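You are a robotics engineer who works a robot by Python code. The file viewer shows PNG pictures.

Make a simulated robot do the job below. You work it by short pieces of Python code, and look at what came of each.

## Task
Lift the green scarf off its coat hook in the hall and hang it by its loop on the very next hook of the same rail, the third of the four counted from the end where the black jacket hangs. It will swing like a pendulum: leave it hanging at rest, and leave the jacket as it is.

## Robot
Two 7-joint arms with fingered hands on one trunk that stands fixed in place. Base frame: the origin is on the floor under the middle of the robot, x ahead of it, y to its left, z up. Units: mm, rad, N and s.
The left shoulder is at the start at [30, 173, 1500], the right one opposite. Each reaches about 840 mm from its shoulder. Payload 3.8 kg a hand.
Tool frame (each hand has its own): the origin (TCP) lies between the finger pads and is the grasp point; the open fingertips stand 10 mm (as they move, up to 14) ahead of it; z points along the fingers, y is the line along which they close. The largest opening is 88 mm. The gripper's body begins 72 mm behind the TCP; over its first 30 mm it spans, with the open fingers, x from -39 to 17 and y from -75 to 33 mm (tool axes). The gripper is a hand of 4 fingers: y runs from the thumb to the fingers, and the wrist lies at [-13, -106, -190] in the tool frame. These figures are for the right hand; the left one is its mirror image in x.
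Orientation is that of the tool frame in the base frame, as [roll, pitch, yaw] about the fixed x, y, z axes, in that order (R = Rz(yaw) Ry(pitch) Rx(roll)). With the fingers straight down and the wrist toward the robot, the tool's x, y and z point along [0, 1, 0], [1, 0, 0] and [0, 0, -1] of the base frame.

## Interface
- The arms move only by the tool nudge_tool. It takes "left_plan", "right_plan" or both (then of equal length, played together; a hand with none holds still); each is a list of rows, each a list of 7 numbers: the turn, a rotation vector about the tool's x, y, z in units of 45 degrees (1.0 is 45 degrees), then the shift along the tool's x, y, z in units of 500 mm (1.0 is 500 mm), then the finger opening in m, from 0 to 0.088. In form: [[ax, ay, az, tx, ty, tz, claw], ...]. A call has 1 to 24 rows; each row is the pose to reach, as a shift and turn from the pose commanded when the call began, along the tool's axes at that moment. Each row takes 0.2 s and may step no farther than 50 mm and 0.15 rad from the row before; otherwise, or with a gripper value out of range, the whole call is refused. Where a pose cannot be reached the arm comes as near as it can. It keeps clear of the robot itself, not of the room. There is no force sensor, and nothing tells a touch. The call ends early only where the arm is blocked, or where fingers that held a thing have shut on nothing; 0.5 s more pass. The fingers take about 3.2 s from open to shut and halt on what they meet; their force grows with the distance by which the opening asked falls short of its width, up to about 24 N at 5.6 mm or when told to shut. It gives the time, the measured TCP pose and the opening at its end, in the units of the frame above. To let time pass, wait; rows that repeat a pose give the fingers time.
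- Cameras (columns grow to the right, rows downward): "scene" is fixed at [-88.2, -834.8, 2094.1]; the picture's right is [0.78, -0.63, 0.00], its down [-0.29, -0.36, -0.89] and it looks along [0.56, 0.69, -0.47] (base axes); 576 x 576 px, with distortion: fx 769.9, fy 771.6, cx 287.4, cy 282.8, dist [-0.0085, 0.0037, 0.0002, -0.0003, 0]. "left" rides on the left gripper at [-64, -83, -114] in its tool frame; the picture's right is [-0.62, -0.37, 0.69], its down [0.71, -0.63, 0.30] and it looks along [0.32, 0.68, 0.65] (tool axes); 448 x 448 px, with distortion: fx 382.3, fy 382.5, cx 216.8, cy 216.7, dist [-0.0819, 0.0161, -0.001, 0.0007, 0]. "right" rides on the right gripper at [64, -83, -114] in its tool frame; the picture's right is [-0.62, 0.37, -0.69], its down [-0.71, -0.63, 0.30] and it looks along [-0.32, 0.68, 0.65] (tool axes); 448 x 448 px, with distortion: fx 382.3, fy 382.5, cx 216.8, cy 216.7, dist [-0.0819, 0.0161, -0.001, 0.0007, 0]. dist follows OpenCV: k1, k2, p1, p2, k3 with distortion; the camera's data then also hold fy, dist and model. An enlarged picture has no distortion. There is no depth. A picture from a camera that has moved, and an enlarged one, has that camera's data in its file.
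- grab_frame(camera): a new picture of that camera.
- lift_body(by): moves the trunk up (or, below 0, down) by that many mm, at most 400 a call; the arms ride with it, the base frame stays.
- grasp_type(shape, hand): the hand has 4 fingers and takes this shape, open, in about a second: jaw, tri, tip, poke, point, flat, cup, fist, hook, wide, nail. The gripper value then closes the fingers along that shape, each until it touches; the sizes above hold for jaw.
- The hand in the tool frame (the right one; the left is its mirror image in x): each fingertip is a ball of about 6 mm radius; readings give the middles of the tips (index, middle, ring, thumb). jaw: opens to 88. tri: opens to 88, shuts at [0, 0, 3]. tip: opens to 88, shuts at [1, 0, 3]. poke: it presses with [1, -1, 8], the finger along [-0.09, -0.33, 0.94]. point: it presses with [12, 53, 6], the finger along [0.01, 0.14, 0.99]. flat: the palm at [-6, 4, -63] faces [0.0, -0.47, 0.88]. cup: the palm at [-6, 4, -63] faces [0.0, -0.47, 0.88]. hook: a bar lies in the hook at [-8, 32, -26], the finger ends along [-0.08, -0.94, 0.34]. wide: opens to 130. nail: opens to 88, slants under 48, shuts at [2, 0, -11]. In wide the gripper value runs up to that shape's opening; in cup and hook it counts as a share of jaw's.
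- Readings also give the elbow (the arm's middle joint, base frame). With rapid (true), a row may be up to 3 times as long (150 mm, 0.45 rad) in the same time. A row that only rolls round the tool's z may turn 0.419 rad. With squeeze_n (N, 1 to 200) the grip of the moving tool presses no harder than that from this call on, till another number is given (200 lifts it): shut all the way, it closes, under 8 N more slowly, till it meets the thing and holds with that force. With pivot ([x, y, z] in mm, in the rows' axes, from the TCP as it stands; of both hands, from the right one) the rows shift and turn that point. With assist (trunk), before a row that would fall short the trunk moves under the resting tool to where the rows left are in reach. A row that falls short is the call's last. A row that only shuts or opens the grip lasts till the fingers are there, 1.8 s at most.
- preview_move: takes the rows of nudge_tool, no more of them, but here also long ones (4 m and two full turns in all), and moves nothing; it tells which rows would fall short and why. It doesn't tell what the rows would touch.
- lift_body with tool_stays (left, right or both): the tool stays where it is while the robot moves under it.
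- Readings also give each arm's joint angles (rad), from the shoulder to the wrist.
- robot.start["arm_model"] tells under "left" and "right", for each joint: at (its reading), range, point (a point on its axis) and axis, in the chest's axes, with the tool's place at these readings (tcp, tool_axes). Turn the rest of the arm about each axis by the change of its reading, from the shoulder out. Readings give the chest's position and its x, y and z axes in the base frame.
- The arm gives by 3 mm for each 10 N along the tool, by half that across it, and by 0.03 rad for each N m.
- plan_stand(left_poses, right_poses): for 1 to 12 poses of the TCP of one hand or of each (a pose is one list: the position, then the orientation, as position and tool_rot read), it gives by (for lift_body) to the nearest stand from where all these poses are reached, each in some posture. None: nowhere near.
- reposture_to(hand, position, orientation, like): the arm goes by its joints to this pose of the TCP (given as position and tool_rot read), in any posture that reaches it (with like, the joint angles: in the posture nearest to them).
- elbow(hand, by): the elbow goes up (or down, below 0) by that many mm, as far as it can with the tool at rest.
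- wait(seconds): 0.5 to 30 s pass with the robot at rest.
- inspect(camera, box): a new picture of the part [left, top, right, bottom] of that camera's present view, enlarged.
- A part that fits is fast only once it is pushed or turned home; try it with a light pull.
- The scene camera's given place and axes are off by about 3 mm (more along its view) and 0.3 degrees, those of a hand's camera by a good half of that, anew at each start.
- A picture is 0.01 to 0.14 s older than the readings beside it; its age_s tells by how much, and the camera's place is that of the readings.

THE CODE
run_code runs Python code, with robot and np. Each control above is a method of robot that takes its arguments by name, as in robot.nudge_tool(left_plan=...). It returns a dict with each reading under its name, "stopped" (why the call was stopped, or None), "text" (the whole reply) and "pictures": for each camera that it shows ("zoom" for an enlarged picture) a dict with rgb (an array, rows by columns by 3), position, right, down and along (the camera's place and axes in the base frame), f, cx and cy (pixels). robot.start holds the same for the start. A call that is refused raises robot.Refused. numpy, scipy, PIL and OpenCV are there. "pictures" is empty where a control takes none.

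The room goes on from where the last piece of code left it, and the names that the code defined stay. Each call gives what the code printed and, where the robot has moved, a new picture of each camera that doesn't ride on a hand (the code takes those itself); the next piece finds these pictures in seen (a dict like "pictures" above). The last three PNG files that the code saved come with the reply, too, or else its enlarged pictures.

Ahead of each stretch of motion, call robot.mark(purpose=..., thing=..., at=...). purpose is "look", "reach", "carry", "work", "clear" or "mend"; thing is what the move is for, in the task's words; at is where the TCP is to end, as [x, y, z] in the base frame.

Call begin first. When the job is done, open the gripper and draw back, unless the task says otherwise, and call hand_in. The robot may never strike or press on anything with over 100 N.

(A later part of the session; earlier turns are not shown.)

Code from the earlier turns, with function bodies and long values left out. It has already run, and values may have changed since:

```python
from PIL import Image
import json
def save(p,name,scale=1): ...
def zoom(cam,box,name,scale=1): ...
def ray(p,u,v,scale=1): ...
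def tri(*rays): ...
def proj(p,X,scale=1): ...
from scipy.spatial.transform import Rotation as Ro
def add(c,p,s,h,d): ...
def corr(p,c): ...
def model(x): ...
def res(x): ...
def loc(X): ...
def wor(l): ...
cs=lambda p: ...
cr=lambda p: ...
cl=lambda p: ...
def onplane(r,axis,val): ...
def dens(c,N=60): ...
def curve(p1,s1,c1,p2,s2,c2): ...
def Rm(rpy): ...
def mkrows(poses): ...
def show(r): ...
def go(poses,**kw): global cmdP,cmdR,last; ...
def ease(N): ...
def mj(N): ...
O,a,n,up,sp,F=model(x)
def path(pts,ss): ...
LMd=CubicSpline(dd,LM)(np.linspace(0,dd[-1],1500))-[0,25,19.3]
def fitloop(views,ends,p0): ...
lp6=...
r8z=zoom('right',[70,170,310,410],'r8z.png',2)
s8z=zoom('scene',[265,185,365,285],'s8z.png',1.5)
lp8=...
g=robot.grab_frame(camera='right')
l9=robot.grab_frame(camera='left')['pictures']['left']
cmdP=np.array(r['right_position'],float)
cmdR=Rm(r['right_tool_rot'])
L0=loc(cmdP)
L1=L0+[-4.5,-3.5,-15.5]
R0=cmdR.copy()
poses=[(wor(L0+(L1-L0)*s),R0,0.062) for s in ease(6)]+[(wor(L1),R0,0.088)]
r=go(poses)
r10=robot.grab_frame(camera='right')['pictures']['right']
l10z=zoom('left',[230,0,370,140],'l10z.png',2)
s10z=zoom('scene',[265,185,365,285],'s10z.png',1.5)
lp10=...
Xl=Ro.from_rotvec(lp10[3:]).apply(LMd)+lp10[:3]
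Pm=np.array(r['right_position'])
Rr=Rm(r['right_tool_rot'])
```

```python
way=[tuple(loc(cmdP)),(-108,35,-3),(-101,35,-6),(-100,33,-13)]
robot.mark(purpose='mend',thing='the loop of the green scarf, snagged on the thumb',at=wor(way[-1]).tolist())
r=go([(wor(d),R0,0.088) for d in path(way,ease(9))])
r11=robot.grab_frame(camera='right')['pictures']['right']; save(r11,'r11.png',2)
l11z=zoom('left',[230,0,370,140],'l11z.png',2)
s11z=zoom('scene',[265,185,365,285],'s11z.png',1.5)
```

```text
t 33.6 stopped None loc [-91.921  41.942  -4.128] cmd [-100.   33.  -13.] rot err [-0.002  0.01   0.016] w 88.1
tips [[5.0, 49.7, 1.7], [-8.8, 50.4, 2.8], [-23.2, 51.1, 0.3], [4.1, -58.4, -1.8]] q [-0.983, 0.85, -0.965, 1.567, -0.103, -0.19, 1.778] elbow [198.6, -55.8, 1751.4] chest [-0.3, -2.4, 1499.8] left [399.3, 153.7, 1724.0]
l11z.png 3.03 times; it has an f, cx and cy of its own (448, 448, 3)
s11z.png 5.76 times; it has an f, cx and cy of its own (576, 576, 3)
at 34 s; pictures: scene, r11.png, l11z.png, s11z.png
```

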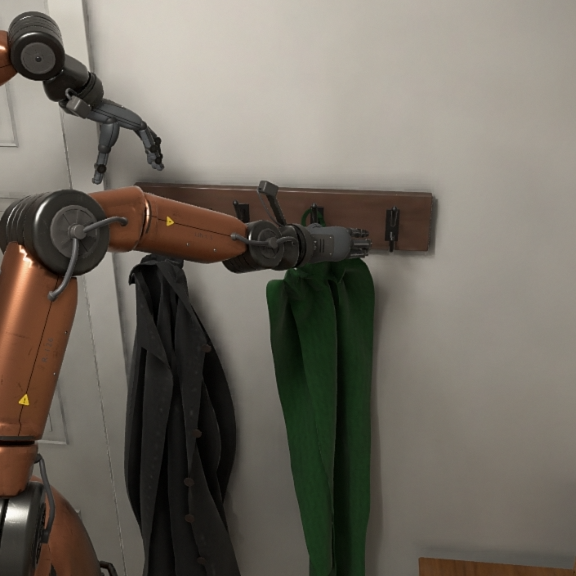

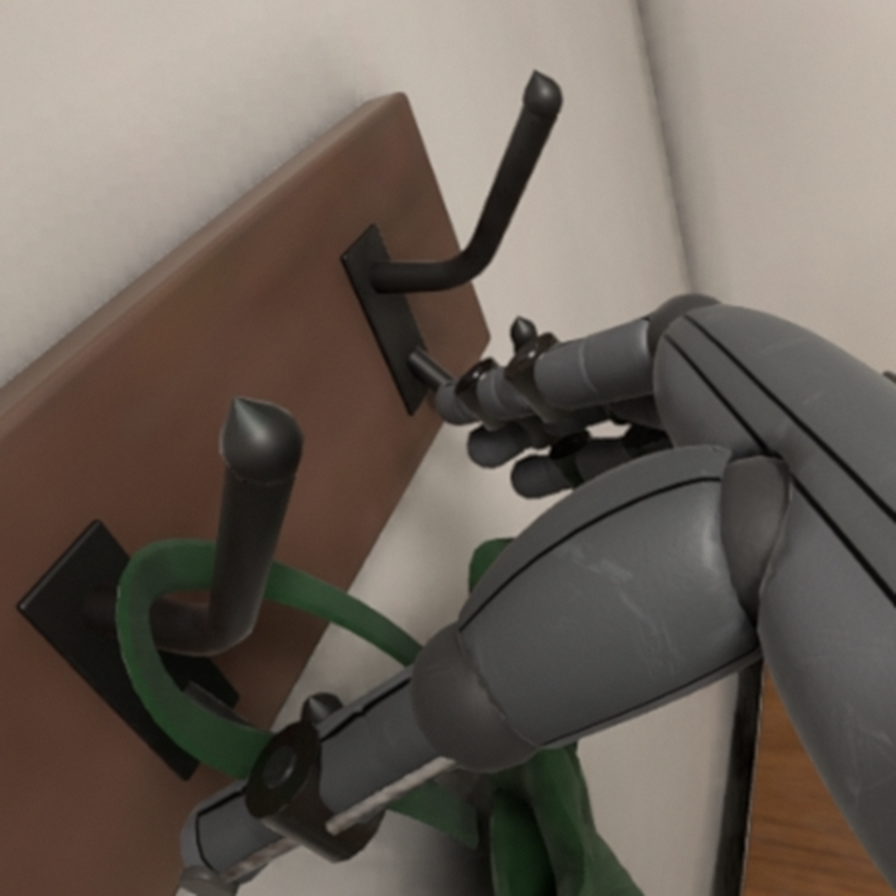

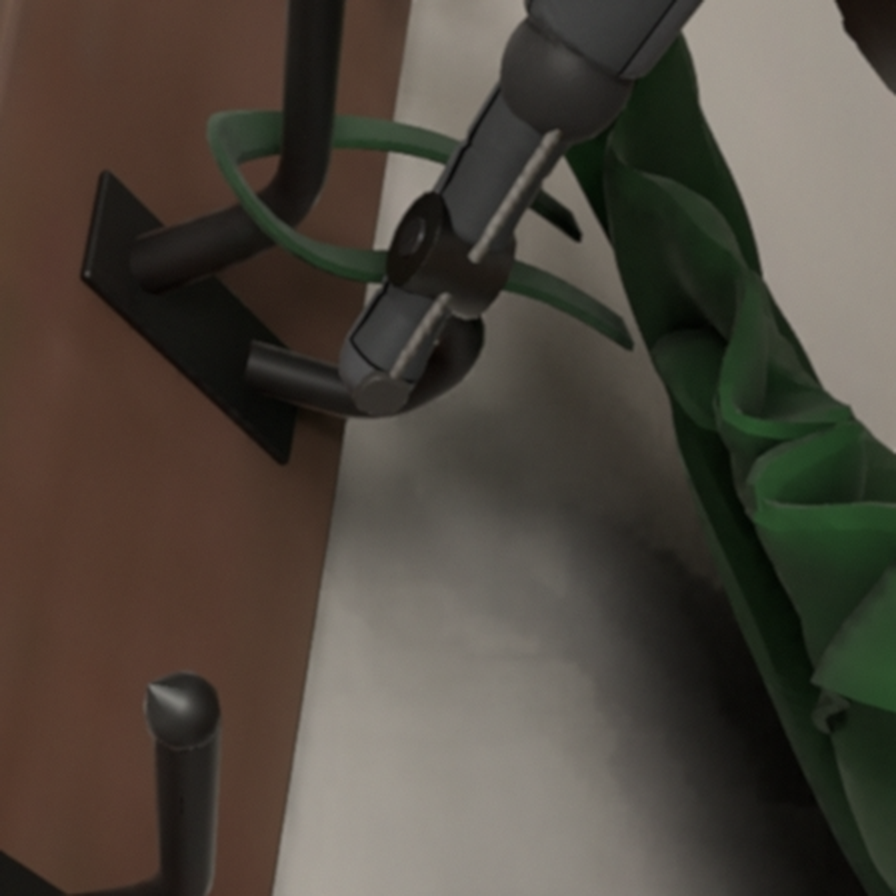

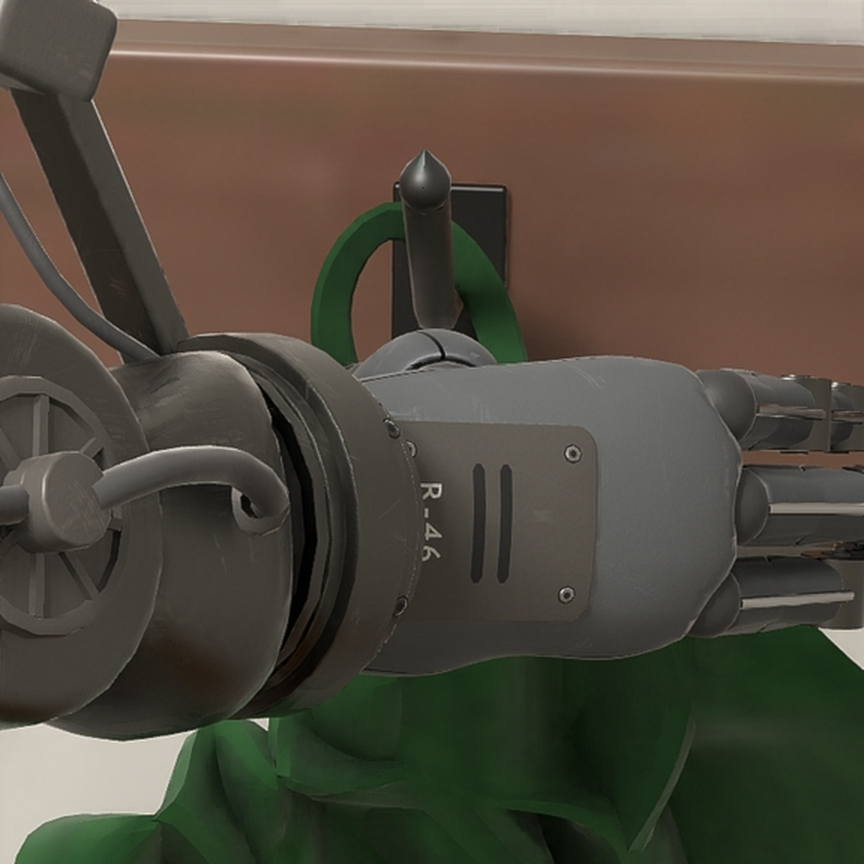

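```python
import re
def truecmd():
    pv=robot.preview_move(right_plan=[[0,0,0,0,0,0,0.088]]); t=pv['text']
    T=np.array(json.loads(t[t.index('[['):t.index(']]')+2])); return loc(T),t
T,t=truecmd(); print(t)
Pm=np.array(r['right_position']);Rr=Rm(r['right_tool_rot'])
Tm=loc(Pm+np.array(r['right_fingertips'])@Rr.T); print('measured - preview',Tm-T)
print(r['text'])
lp11=fitloop([(cr(r11),2,[(245,755),(200,738),(160,700),(138,650),(135,600),(155,568),(200,565),(280,582),(340,607),(410,650),(420,805)]),(cs(s11z),1.5,[(335,350),(333,300),(350,250),(385,222),(470,265),(495,310),(507,345)]),(cl(l11z),2,[(370,266),(320,258),(275,230),(240,190),(222,150),(250,133),(360,133),(435,145),(530,282),(580,302)])],[(cr(r11),2,0,(476,828)),(cl(l11z),2,0,(628,337)),(cl(l11z),2,-1,(578,230))],lp10)
Xl=Ro.from_rotvec(lp11[3:]).apply(LMd)+lp11[:3]; print(Xl[::125],Xl[-1])
print('tips',Tm)
print('loop in tool',((wor(Xl)-Pm)@Rr)[::125])
r11z=zoom('right',[40,228,260,448],'r11z.png',2)
l11=robot.grab_frame(camera='left')['pictures']['left']; save(l11,'l11.png',2)
s11y=zoom('scene',[200,160,400,360],'s11y.png',1.5)
```

```text
every row is in reach
right fingertips at the last pose, as now bent (base frame): [[719.0, -14.0, 1590.0], [716.0, -17.0, 1576.0], [711.0, -23.0, 1564.0], [640.0, 60.0, 1589.0]]
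measured - preview [[5.468 7.955 7.483]
 [6.108 7.649 8.208]
 [6.031 7.383 7.667]
 [5.545 7.636 9.274]]
time: 33.6
left_position: [399.3, 153.7, 1724.0]
left_tool_rot: [3.141, -0.001, 1.571]
left_width: 87.7
left_shape: jaw
left_fingertips: [[-5.0, 49.2, 2.1], [9.0, 49.3, 3.3], [22.6, 50.1, 0.0], [-0.1, -50.0, 1.3]]
left_joint angles: [-0.258, -0.086, 0.225, 1.564, -0.569, 1.23, 0.443]
left_elbow: [33.8, 274.1, 1807.3]
right_position: [679.8, 9.4, 1593.6]
right_tool_rot: [-3.132, -1.203, 0.773]
right_width: 88.1
right_shape: jaw
right_fingertips: [[5.0, 49.7, 1.7], [-8.8, 50.4, 2.8], [-23.2, 51.1, 0.3], [4.1, -58.4, -1.8]]
right_joint angles: [-0.983, 0.85, -0.965, 1.567, -0.103, -0.19, 1.778]
right_elbow: [198.6, -55.8, 1751.4]
right joints allow a turn about the tool's z of: [1.745, -2.967]
trunk travel left (down, up): [-507.0, 83.0]
chest position: [-0.3, -2.4, 1499.8]
chest axes: [[1.0, -0.0001, 0.0005], [0.0001, 1.0, 0.0017], [-0.0005, -0.0017, 1.0]]
apex [-133.556   33.474   34.277] rot deg [  0.002  -8.423 -21.782] rms 0.7994928584624551
[[-125.84    59.834  -39.431]
 [-128.999   58.715  -25.576]
 [-133.115   55.757  -12.252]
 [-138.265   50.405   -0.087]
 [-142.497   43.708   11.768]
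 [-142.506   38.334   24.853]
 [-133.504   33.453   34.285]
 [-121.575   29.924   28.011]
 [-114.52    32.505   16.023]
 [-109.781   39.       4.248]
 [-106.493   45.084   -8.214]
 [-103.814   48.599  -21.768]] [-101.603   50.073  -35.657]
tips [[ -42.199   38.683   -0.245]
 [ -41.555   42.62   -13.52 ]
 [ -40.917   50.132  -26.06 ]
 [-150.305   42.001    0.547]]
loop in tool [[-39.515 -33.752  -4.04 ]
 [-26.197 -36.961  -7.981]
 [-12.717 -41.131 -10.015]
 [  0.537 -46.337  -9.401]
 [ 13.989 -50.626  -7.42 ]
 [ 28.131 -50.693  -7.11 ]
 [ 38.725 -41.736  -5.935]
 [ 34.188 -29.795  -0.374]
 [ 22.103 -22.692   1.536]
 [  8.8   -17.896  -0.286]
 [ -5.003 -14.55   -1.479]
 [-18.903 -11.815   0.118]]
r11z.png 1.93 times; it has an f, cx and cy of its own (448, 448, 3)
s11y.png 2.88 times; it has an f, cx and cy of its own (576, 576, 3)
at 34 s; pictures: scene, r11z.png, l11.png, s11y.png
```

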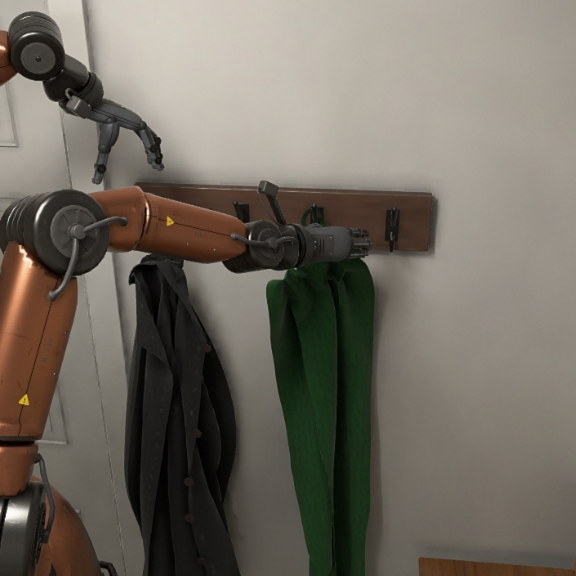

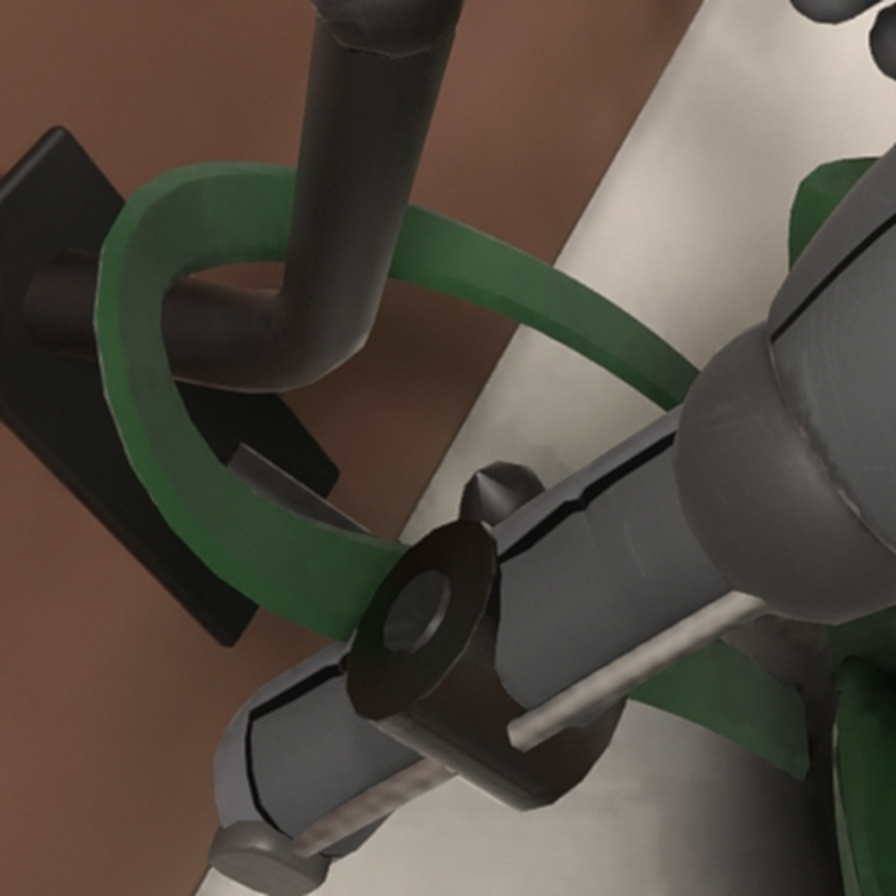

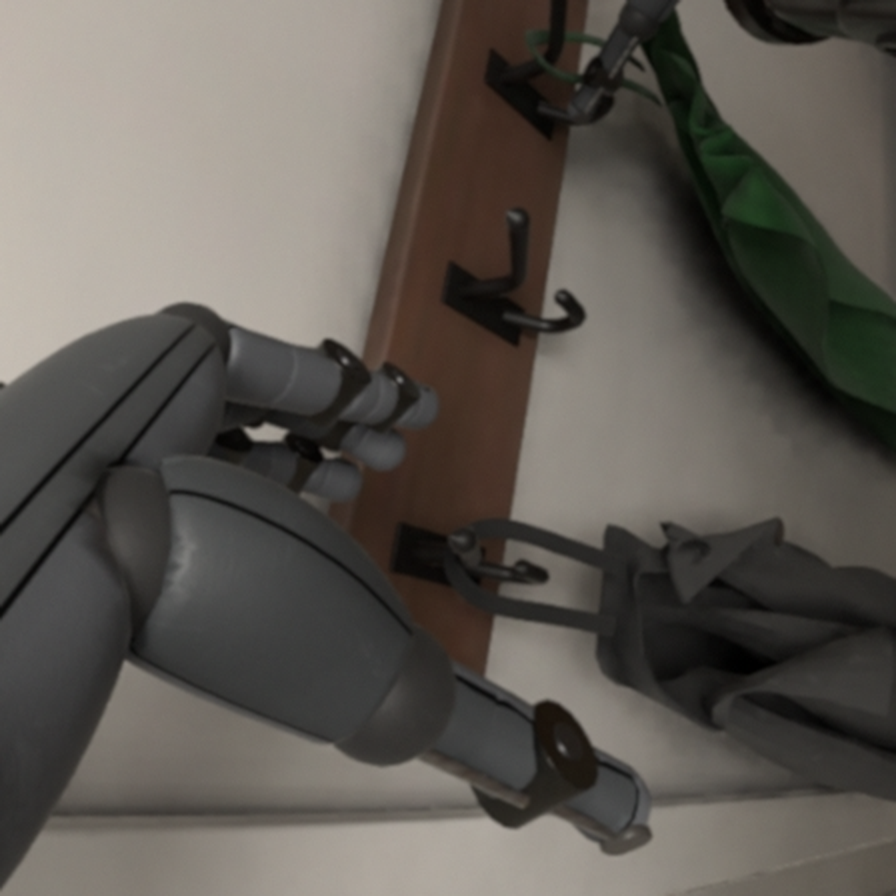

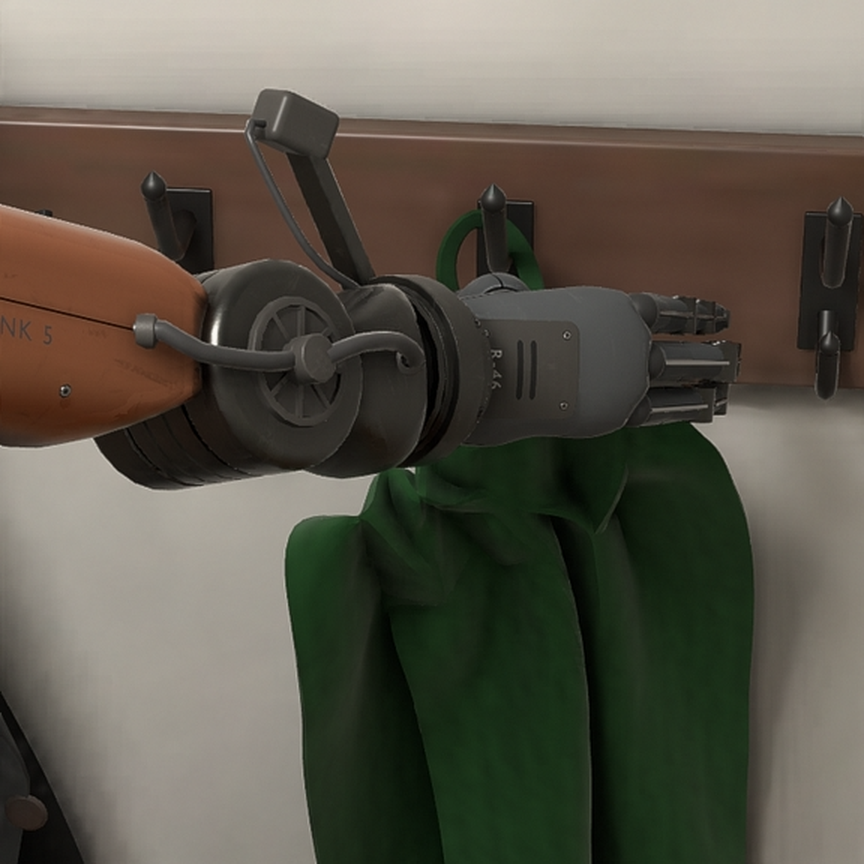

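```python
cmdP=wor(loc(Pm)-np.mean(Tm-T,0))
way=[tuple(loc(cmdP)),(-92,43,-5),(-89,54,-4)]
robot.mark(purpose='mend',thing='the loop of the green scarf, snagged on the thumb',at=wor(way[-1]).tolist())
r=go([(wor(d),R0,0.088) for d in path(way,ease(7))])
r12=robot.grab_frame(camera='right')['pictures']['right']; save(r12,'r12.png',2)
l12z=zoom('left',[230,0,370,140],'l12z.png',2)
s12z=zoom('scene',[265,185,365,285],'s12z.png',1.5)
```

```text
t 35.3 stopped None loc [-89.152  54.173  -4.228] cmd [-89.  54.  -4.] rot err [-0.003 -0.005  0.001] w 82.7
tips [[5.0, 49.7, 1.7], [-8.8, 50.4, 2.8], [-23.2, 51.1, 0.3], [0.7, -50.8, 1.3]] q [-0.988, 0.812, -0.97, 1.613, -0.124, -0.208, 1.749] elbow [189.3, -68.8, 1761.2] chest [-0.3, 1.3, 1499.8] left [399.3, 156.9, 1725.5]
l12z.png 3.03 times; it has an f, cx and cy of its own (448, 448, 3)
s12z.png 5.76 times; it has an f, cx and cy of its own (576, 576, 3)
at 36 s; pictures: scene, r12.png, l12z.png, s12z.png
```

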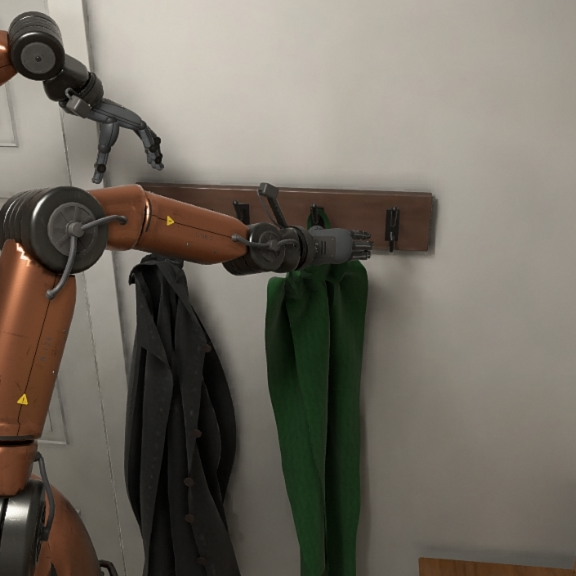

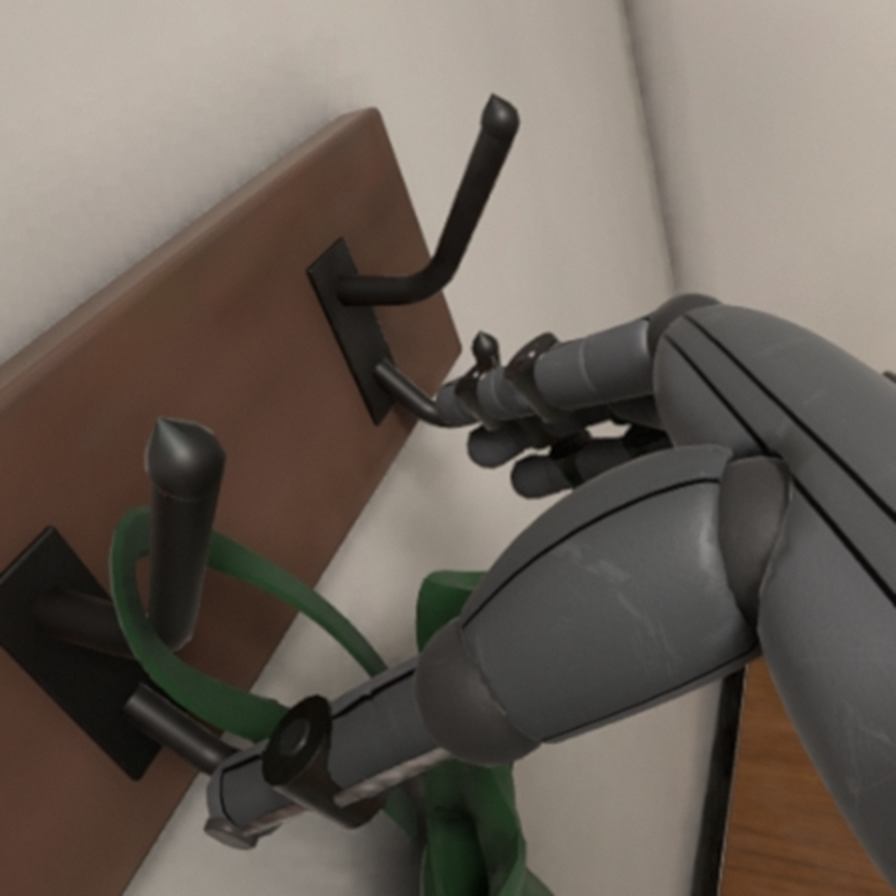

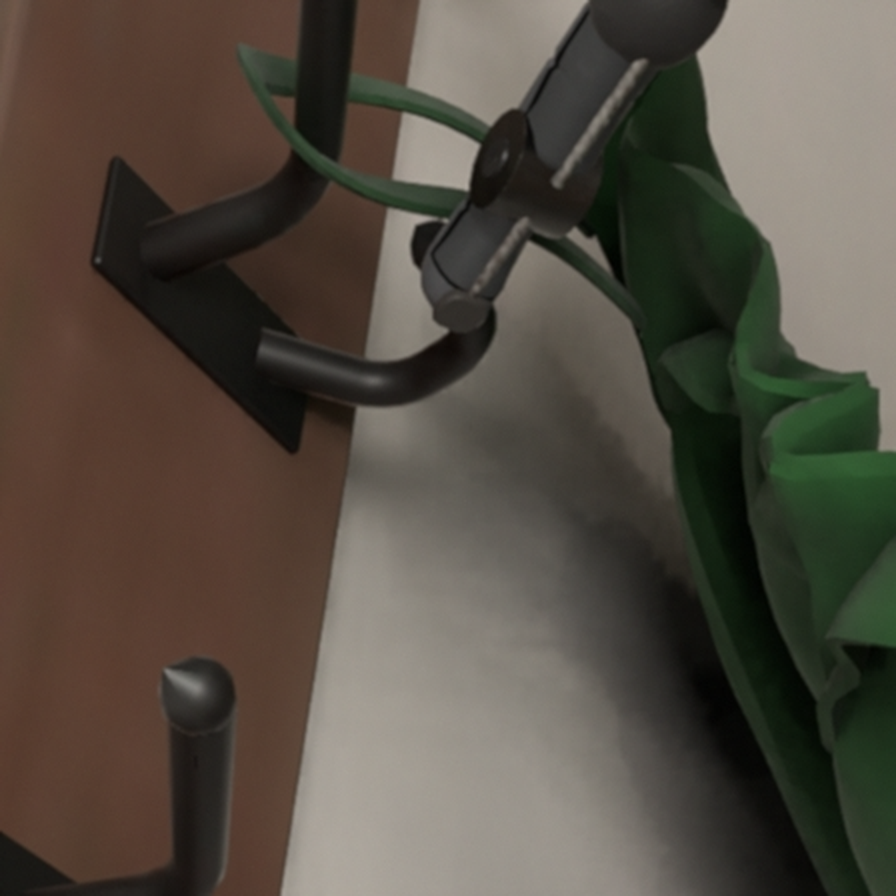

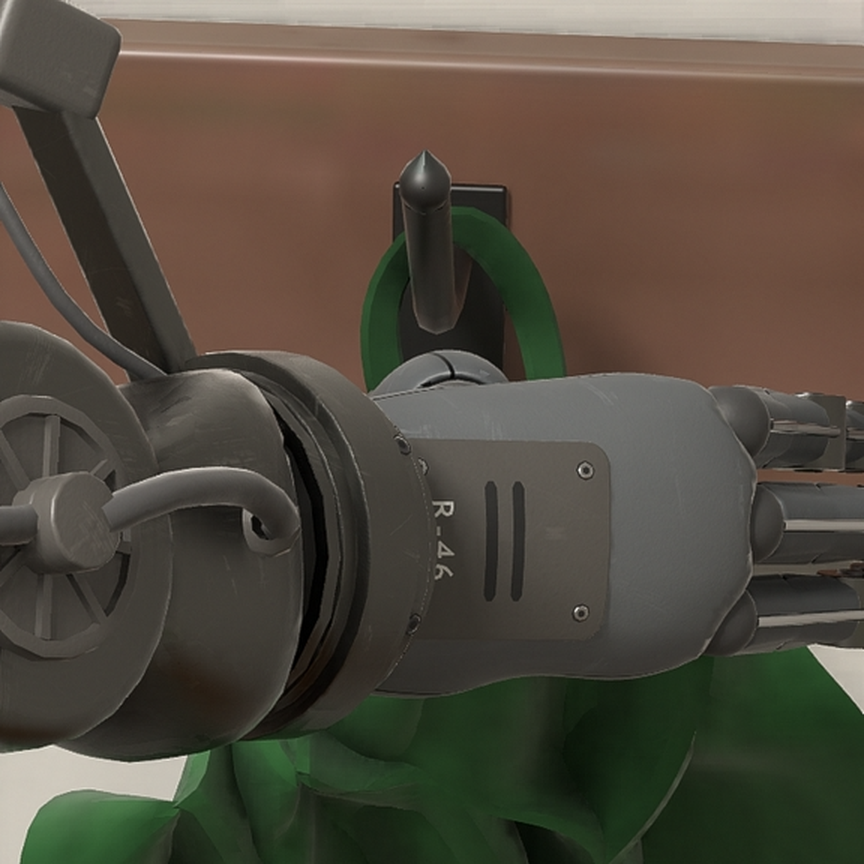

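```python
Pm=np.array(r['right_position']);Rr=Rm(r['right_tool_rot'])
Tm=loc(Pm+np.array(r['right_fingertips'])@Rr.T)
lp12=fitloop([(cr(r12),2,[(265,720),(225,710),(180,685),(145,645),(125,590),(124,535),(230,553),(290,590),(340,625),(378,668),(398,800)]),(cs(s12z),1.5,[(383,360),(382,310),(395,265),(470,225),(505,250),(530,300),(545,360)]),(cl(l12z),2,[(445,202),(390,192),(330,170),(290,132),(255,85),(280,75),(370,92),(430,107),(480,130),(560,245),(600,280)])],[(cr(r12),2,0,(420,830)),(cl(l12z),2,0,(641,322))],lp11)
Xl=Ro.from_rotvec(lp12[3:]).apply(LMd)+lp12[:3]; print(Xl[::125],Xl[-1])
print('tips',Tm)
print('loop in tool',((wor(Xl)-Pm)@Rr)[::125])
for nm,lpp,tip in [('8',lp8,(-141.9,31.4,11.6)),('10',lp10,(-153.85,33.4,1.25)),('11',lp11,(-150.3,42,0.55)),('12',lp12,Tm[3])]:
    print(nm,Ro.from_rotvec(lpp[3:]).inv().apply(np.array(tip)-lpp[:3])+[0,25,19.3])
r12z=zoom('right',[80,310,218,448],'r12z.png',2)
l12y=zoom('left',[262,0,342,80],'l12y.png',2)
g=robot.grab_frame(camera='right'); print(g.keys()); save(g['pictures']['right'],'r12b.png',2)
```

```text
apex [-121.449   34.458   34.93 ] rot deg [ -2.245   1.663 -25.412] rms 0.6133388617736377
[[-125.213   60.648  -39.145]
 [-125.933   59.664  -24.943]
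 [-127.808   56.91   -11.082]
 [-131.059   51.842    1.837]
 [-133.551   45.372   14.296]
 [-131.591   39.941   27.21 ]
 [-121.398   34.434   34.929]
 [-111.025   30.169   26.664]
 [-106.052   32.348   13.6  ]
 [-103.061   38.582    1.131]
 [-101.644   44.505  -11.755]
 [-101.185   47.909  -25.592]] [-101.378   49.309  -39.661]
tips [[ -39.506   50.626    0.325]
 [ -38.652   54.756  -12.879]
 [ -37.799   62.45   -25.296]
 [-139.953   52.811   -4.625]]
loop in tool [[-34.41  -36.458   6.95 ]
 [-20.86  -37.02    2.559]
 [ -6.954 -38.735  -0.065]
 [  6.958 -41.833  -0.194]
 [ 20.958 -44.174   1.15 ]
 [ 34.944 -42.06    1.372]
 [ 44.048 -31.77    3.621]
 [ 37.859 -21.481  10.686]
 [ 24.872 -16.657  13.553]
 [ 10.945 -13.816  12.431]
 [ -3.235 -12.555  11.752]
 [-17.346 -12.255  13.761]]
8 [-23.341  27.608  -3.995]
10 [-24.584  23.084 -11.612]
11 [-23.347  25.797 -11.439]
12 [-23.817  35.386 -20.308]
r12z.png 3.04 times; it has an f, cx and cy of its own (448, 448, 3)
l12y.png 5.24 times; it has an f, cx and cy of its own (448, 448, 3)
dict_keys(['stopped', 'text', 'taken', 'pictures'])
at 36 s; pictures: r12z.png, l12y.png, r12b.png
```

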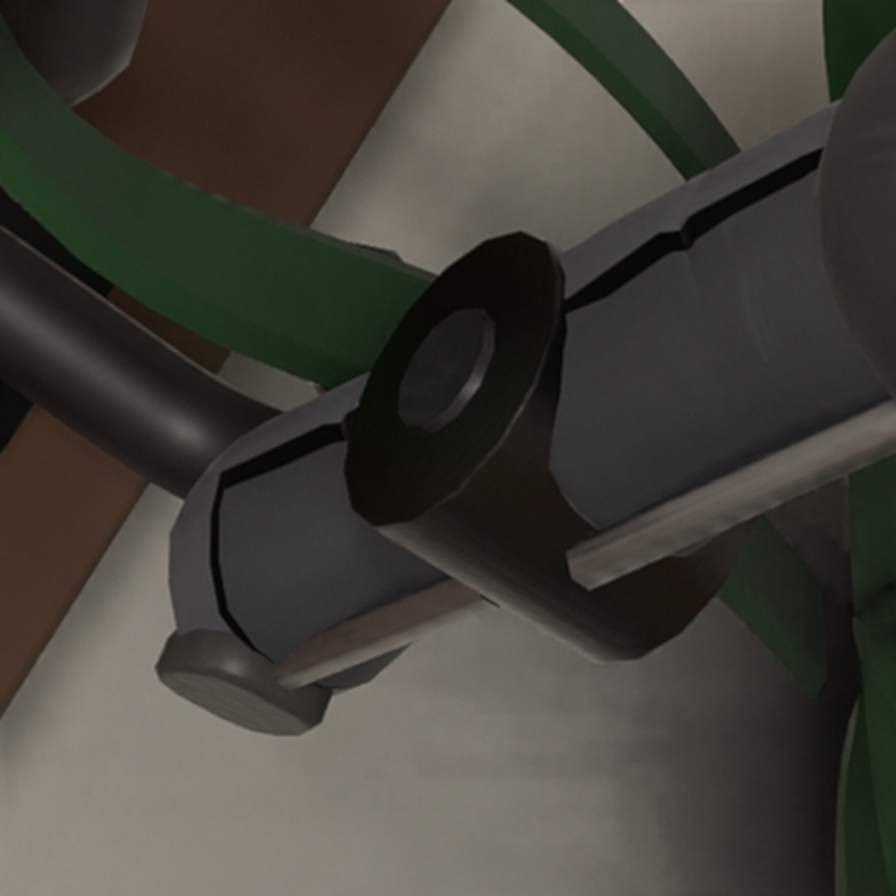

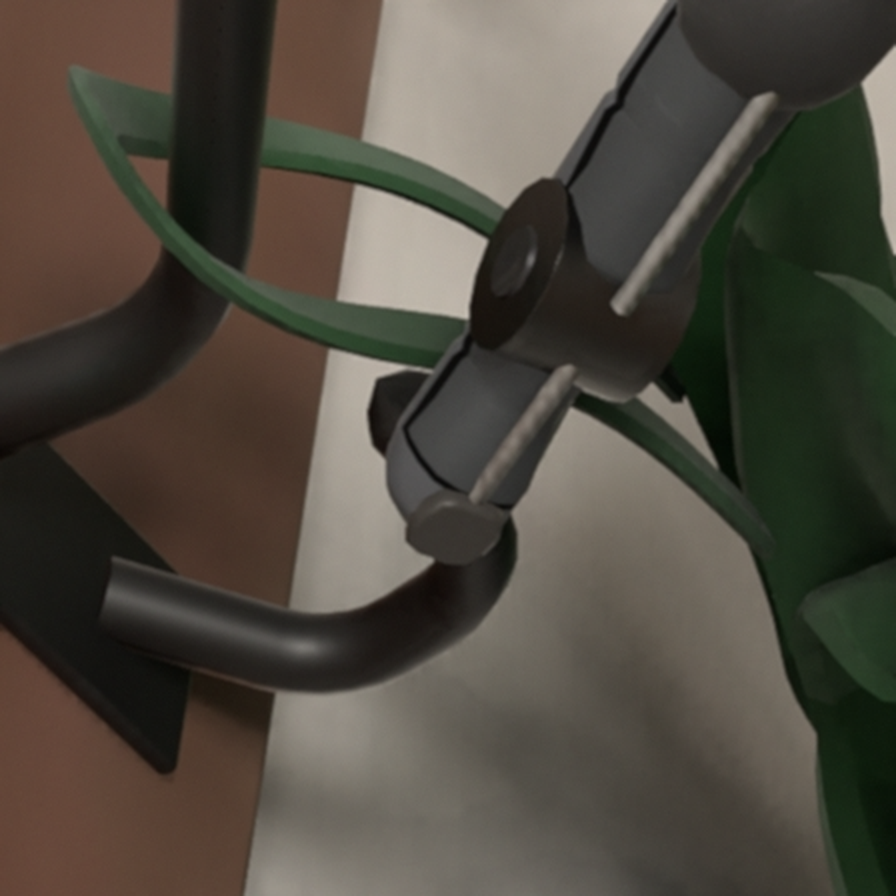

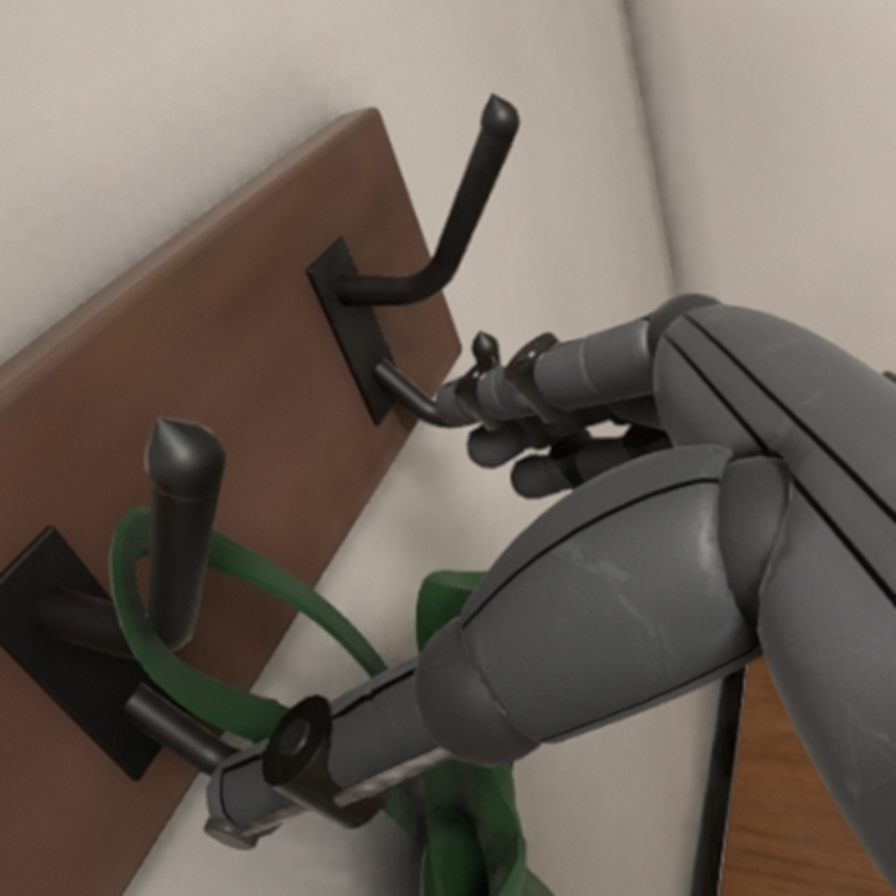

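```python
way=[tuple(loc(cmdP)),(-92,64,-4),(-95,76,-4)]
robot.mark(purpose='clear',thing='the loop of the green scarf on the third hook',at=wor(way[-1]).tolist())
r=go([(wor(d),R0,0.088) for d in path(way,ease(6))])
r13=robot.grab_frame(camera='right')['pictures']['right']; save(r13,'r13.png',2)
l13z=zoom('left',[230,0,370,140],'l13z.png',2)
s13z=zoom('scene',[265,185,365,285],'s13z.png',1.5)
```

```text
t 37.1 stopped None loc [-96.415  76.029  -4.028] cmd [-95.  76.  -4.] rot err [-0.002 -0.003  0.004] w 88.5
tips [[5.0, 49.7, 1.7], [-8.8, 50.4, 2.8], [-23.2, 51.1, 0.3], [0.6, -49.7, 0.7]] q [-1.042, 0.759, -1.011, 1.716, -0.12, -0.25, 1.724] elbow [176.6, -72.7, 1772.2] chest [-0.3, 1.4, 1499.8] left [399.3, 157.0, 1725.4]
l13z.png 3.03 times; it has an f, cx and cy of its own (448, 448, 3)
s13z.png 5.76 times; it has an f, cx and cy of its own (576, 576, 3)
at 37 s; pictures: scene, r13.png, l13z.png, s13z.png
```

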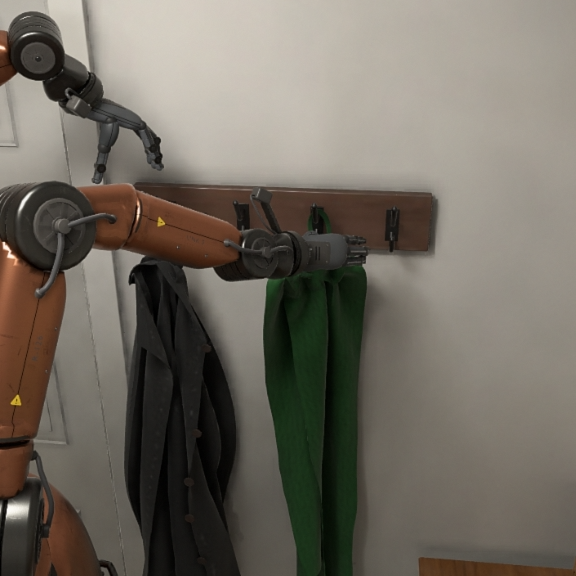

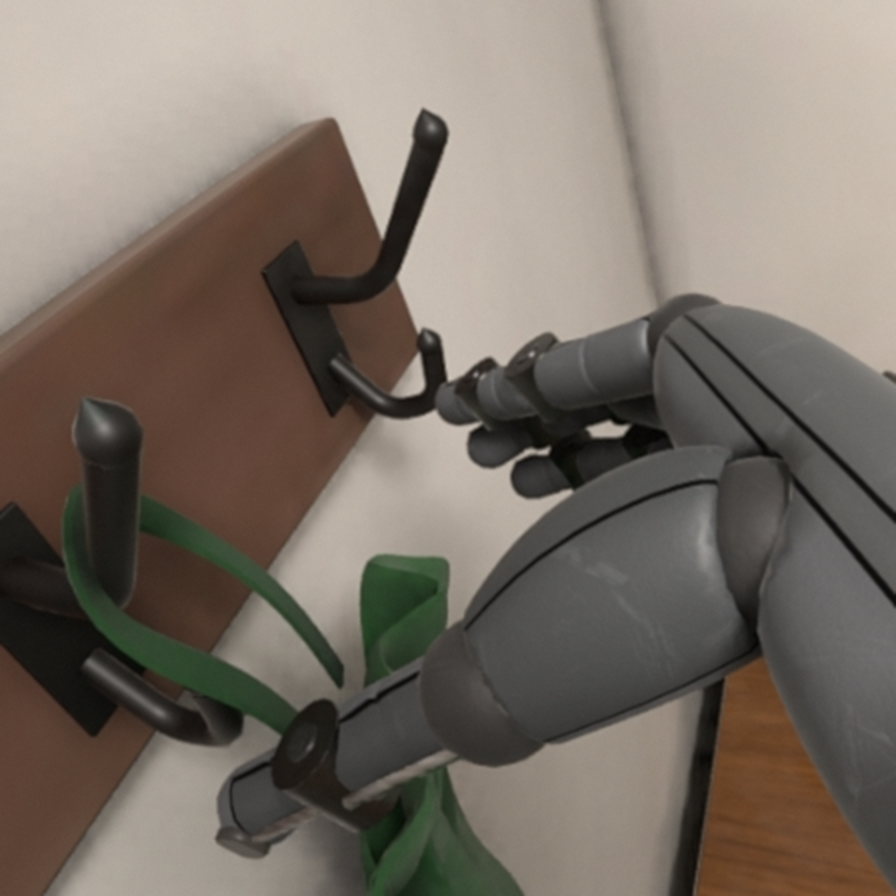

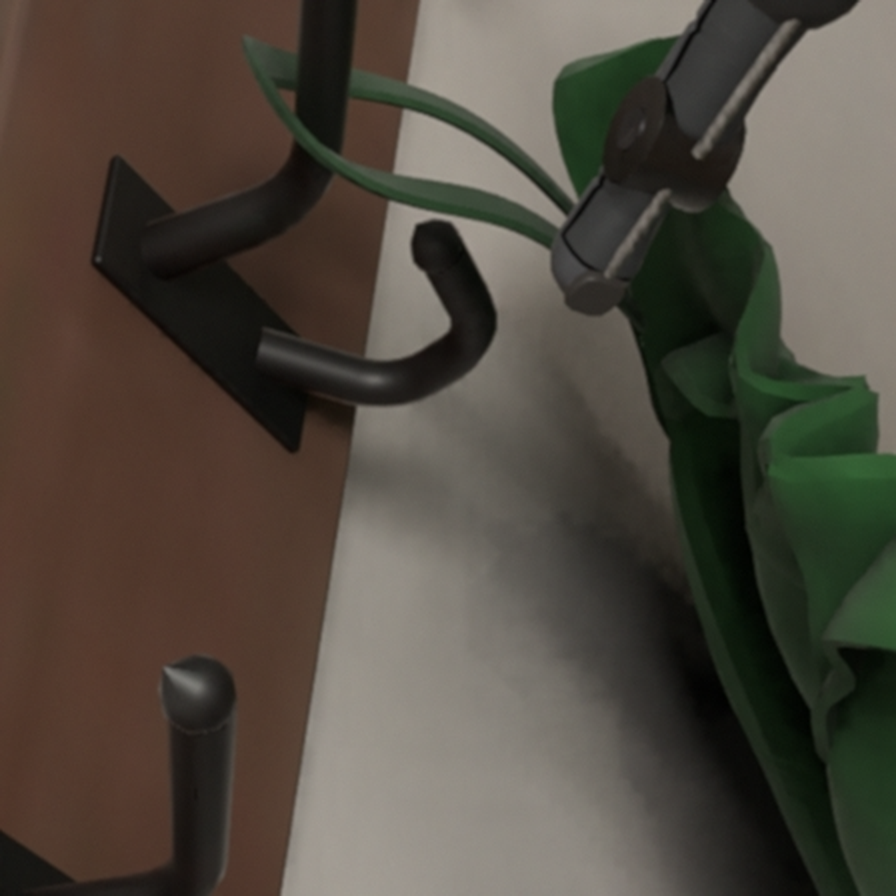

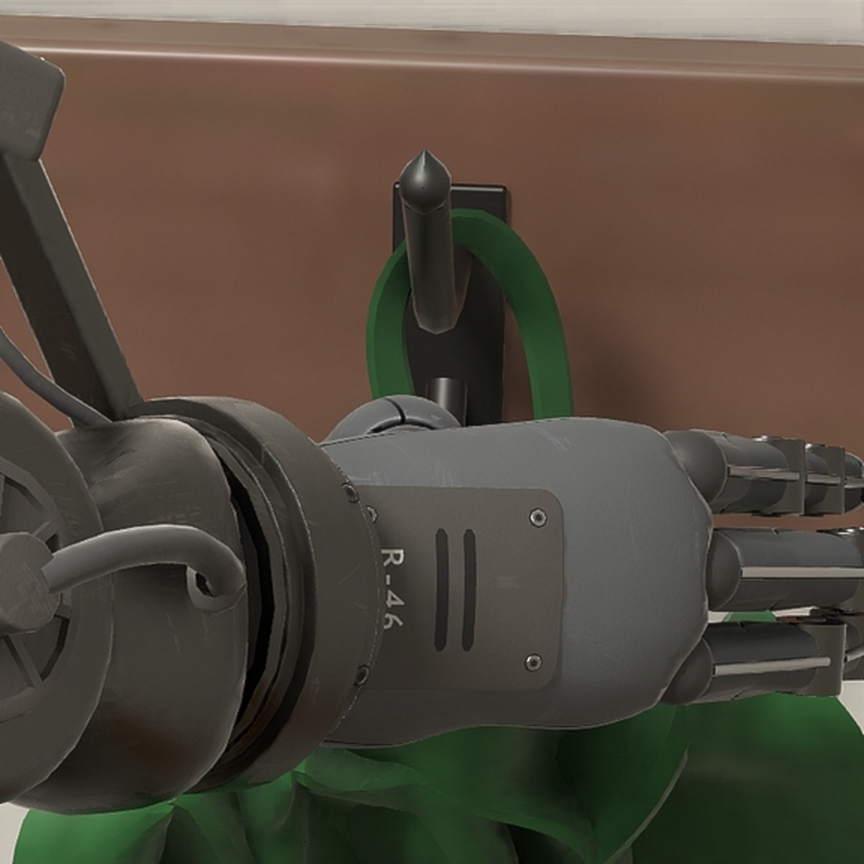

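```python
lp13=fitloop([(cr(r13),2,[(280,715),(240,692),(190,668),(150,650),(110,620),(82,580),(72,530),(160,520),(210,545),(260,582),(300,622)]),(cs(s13z),1.5,[(390,385),(386,330),(395,280),(470,227),(505,250),(532,300),(548,360),(552,405)]),(cl(l13z),2,[(535,227),(480,205),(400,188),(340,166),(295,127),(262,80),(280,68),(370,86),(430,103),(480,130),(540,180)])],[(cr(r13),2,-1,(342,677))],lp12)
lp0=np.r_[-sp,25,19.3,0,0,0]
def inloop(lpp,X): return Ro.from_rotvec(lpp[3:]).inv().apply(np.array(X)-lpp[:3])+[0,25,19.3]
for nm,lpp in [('0',lp0),('6',lp6),('8',lp8),('10',lp10),('11',lp11),('12',lp12),('13',lp13)]:
    print(nm,'lball',inloop(lpp,[-sp,40.7,-8]),'lknee',inloop(lpp,[-sp,36,-26]),'ubend',inloop(lpp,[-sp,31,14]),'umid',inloop(lpp,[-sp,47,31.6]))
r13z=zoom('right',[0,200,220,420],'r13z.png',2)
l13=robot.grab_frame(camera='left')['pictures']['left']; save(l13,'l13.png',2)
s13y=zoom('scene',[150,190,530,570],'s13y.png',1.5)
```

```text
apex [-120.356   35.174   34.397] rot deg [ -4.023   0.875 -27.449] rms 0.48697272319985985
0 lball [ 0.  40.7 -8. ] lknee [  0.  36. -26.] ubend [ 0. 31. 14.] umid [ 0.  47.  31.6]
6 lball [ -7.156  17.215 -43.506] lknee [ -8.172  14.203 -61.836] ubend [ -7.58    5.603 -22.457] umid [-5.355 19.843 -3.535]
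8 lball [ -7.102  38.45  -24.056] lknee [ -8.086  34.749 -42.261] ubend [-5.53  27.558 -2.678] umid [-4.84  42.56  15.767]
10 lball [  2.376  34.403 -24.362] lknee [  0.939  29.39  -42.22 ] ubend [ 6.387 25.252 -2.493] umid [ 6.128 41.436 14.936]
11 lball [ -0.133  34.001 -23.664] lknee [ -0.969  29.139 -41.602] ubend [ 6.598 25.6   -2.165] umid [ 3.199 40.945 15.687]
12 lball [ -4.332  31.351 -23.484] lknee [ -1.962  27.905 -41.611] ubend [-0.596 21.623 -1.816] umid [-7.812 35.285 16.269]
13 lball [ -6.042  31.134 -22.756] lknee [ -3.907  28.254 -41.011] ubend [-1.529 20.985 -1.432] umid [-8.875 33.894 17.146]
r13z.png 1.94 times; it has an f, cx and cy of its own (448, 448, 3)
s13y.png 1.51 times; it has an f, cx and cy of its own (576, 576, 3)
at 37 s; pictures: r13z.png, l13.png, s13y.png
```

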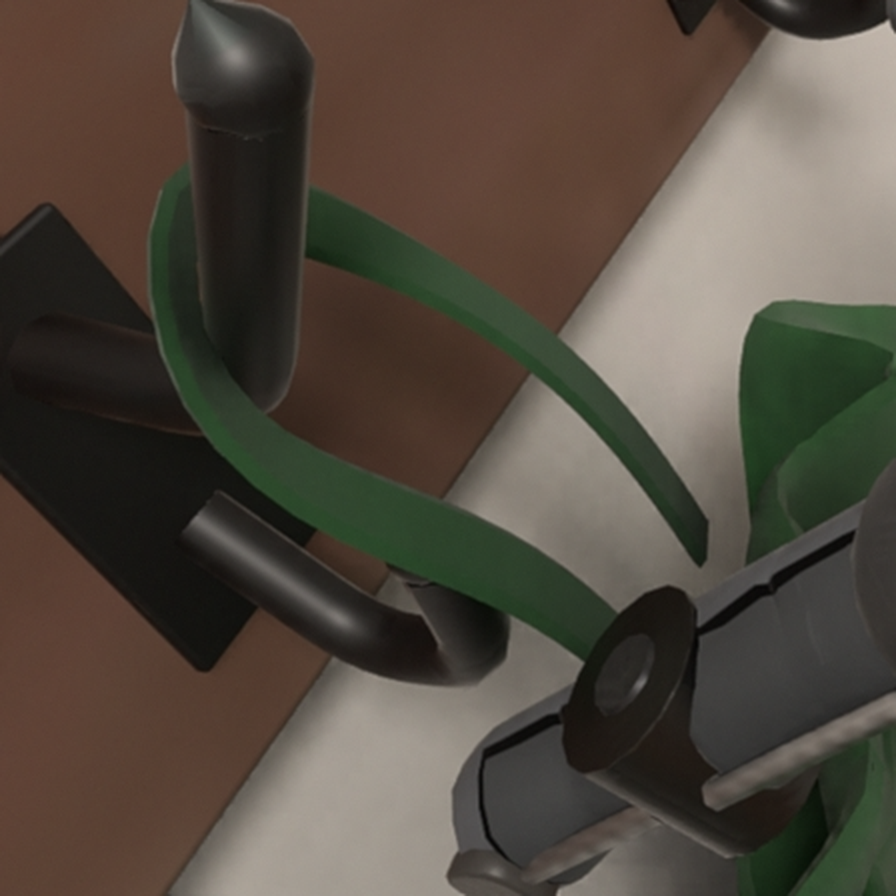

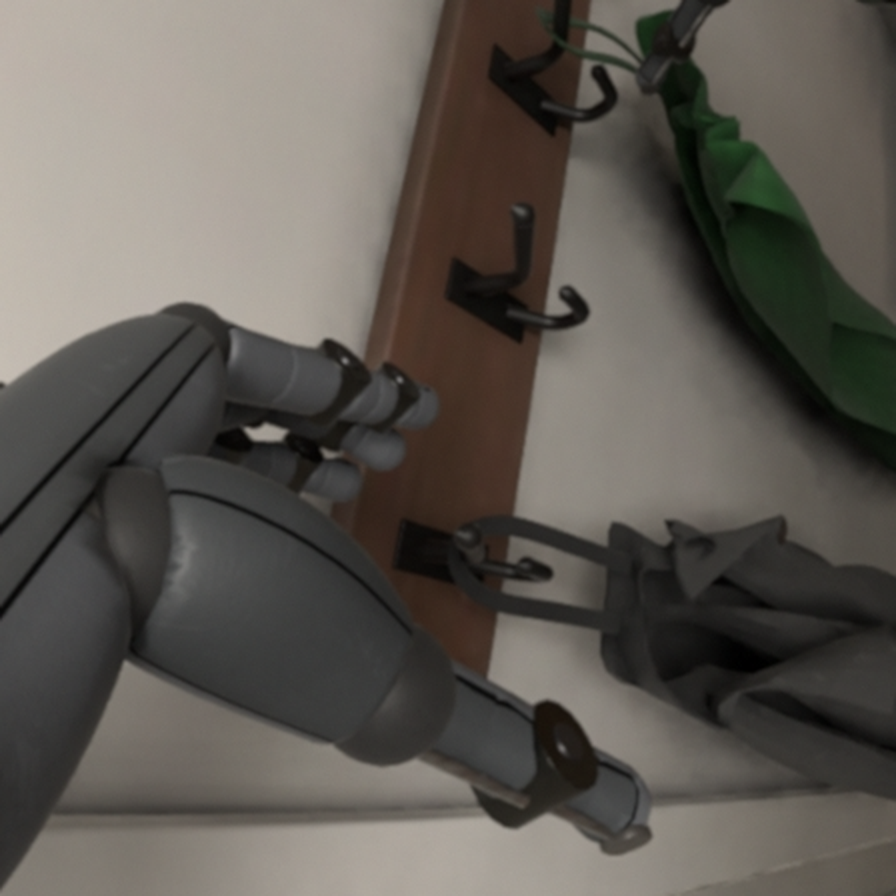

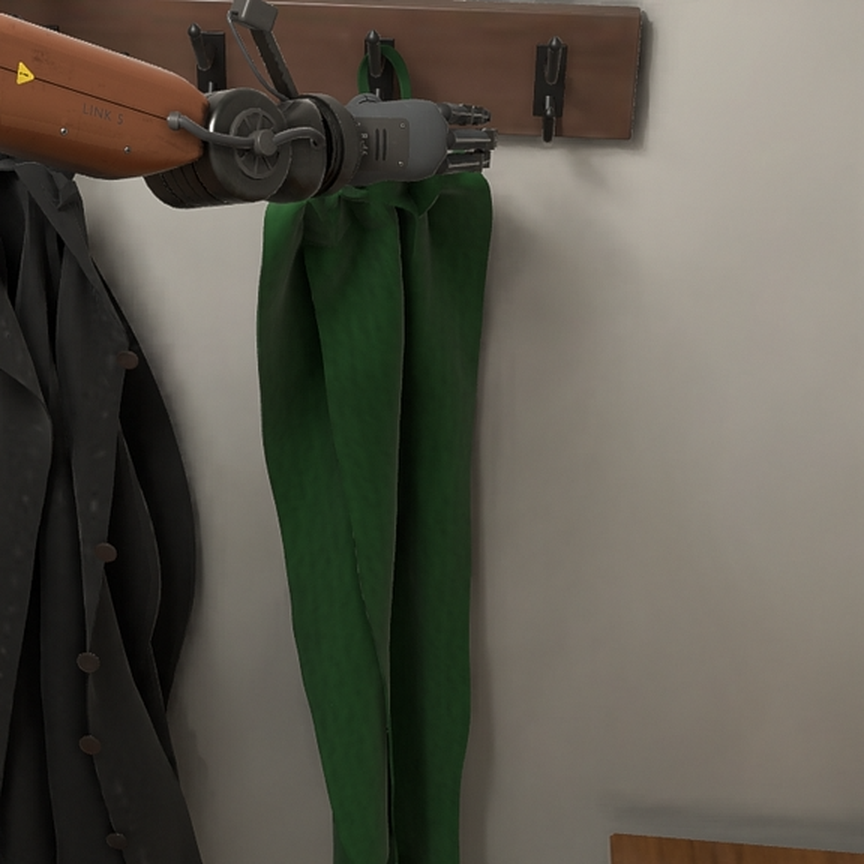

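```python
ims=[];ims2=[];ims3=[]
for k in range(4):
    ims.append(robot.inspect(camera='right',box=[0,190,240,430])['pictures']['zoom']['rgb'])
    ims2.append(robot.grab_frame(camera='scene')['pictures']['scene']['rgb'][180:,230:410])
    ims3.append(robot.inspect(camera='left',box=[230,0,370,140])['pictures']['zoom']['rgb'])
    if k<3: rr=robot.wait(seconds=[0.5,0.5,4][k]); print(rr['time'],rr['right_width'],rr['chest position'])
Image.fromarray(np.vstack([np.hstack(ims[:2]),np.hstack(ims[2:])])).save('w1.png')
Image.fromarray(np.hstack(ims2)).resize((1440,792)).save('w2.png')
Image.fromarray(np.vstack([np.hstack(ims3[:2]),np.hstack(ims3[2:])])).save('w3.png')
```

```text
37.6 88.5 [-0.3, 1.3, 1499.8]
38.1 88.5 [-0.3, 1.3, 1499.8]
42.1 88.5 [-0.3, 1.3, 1499.8]
at 42 s; pictures: scene, w1.png, w2.png, w3.png
```

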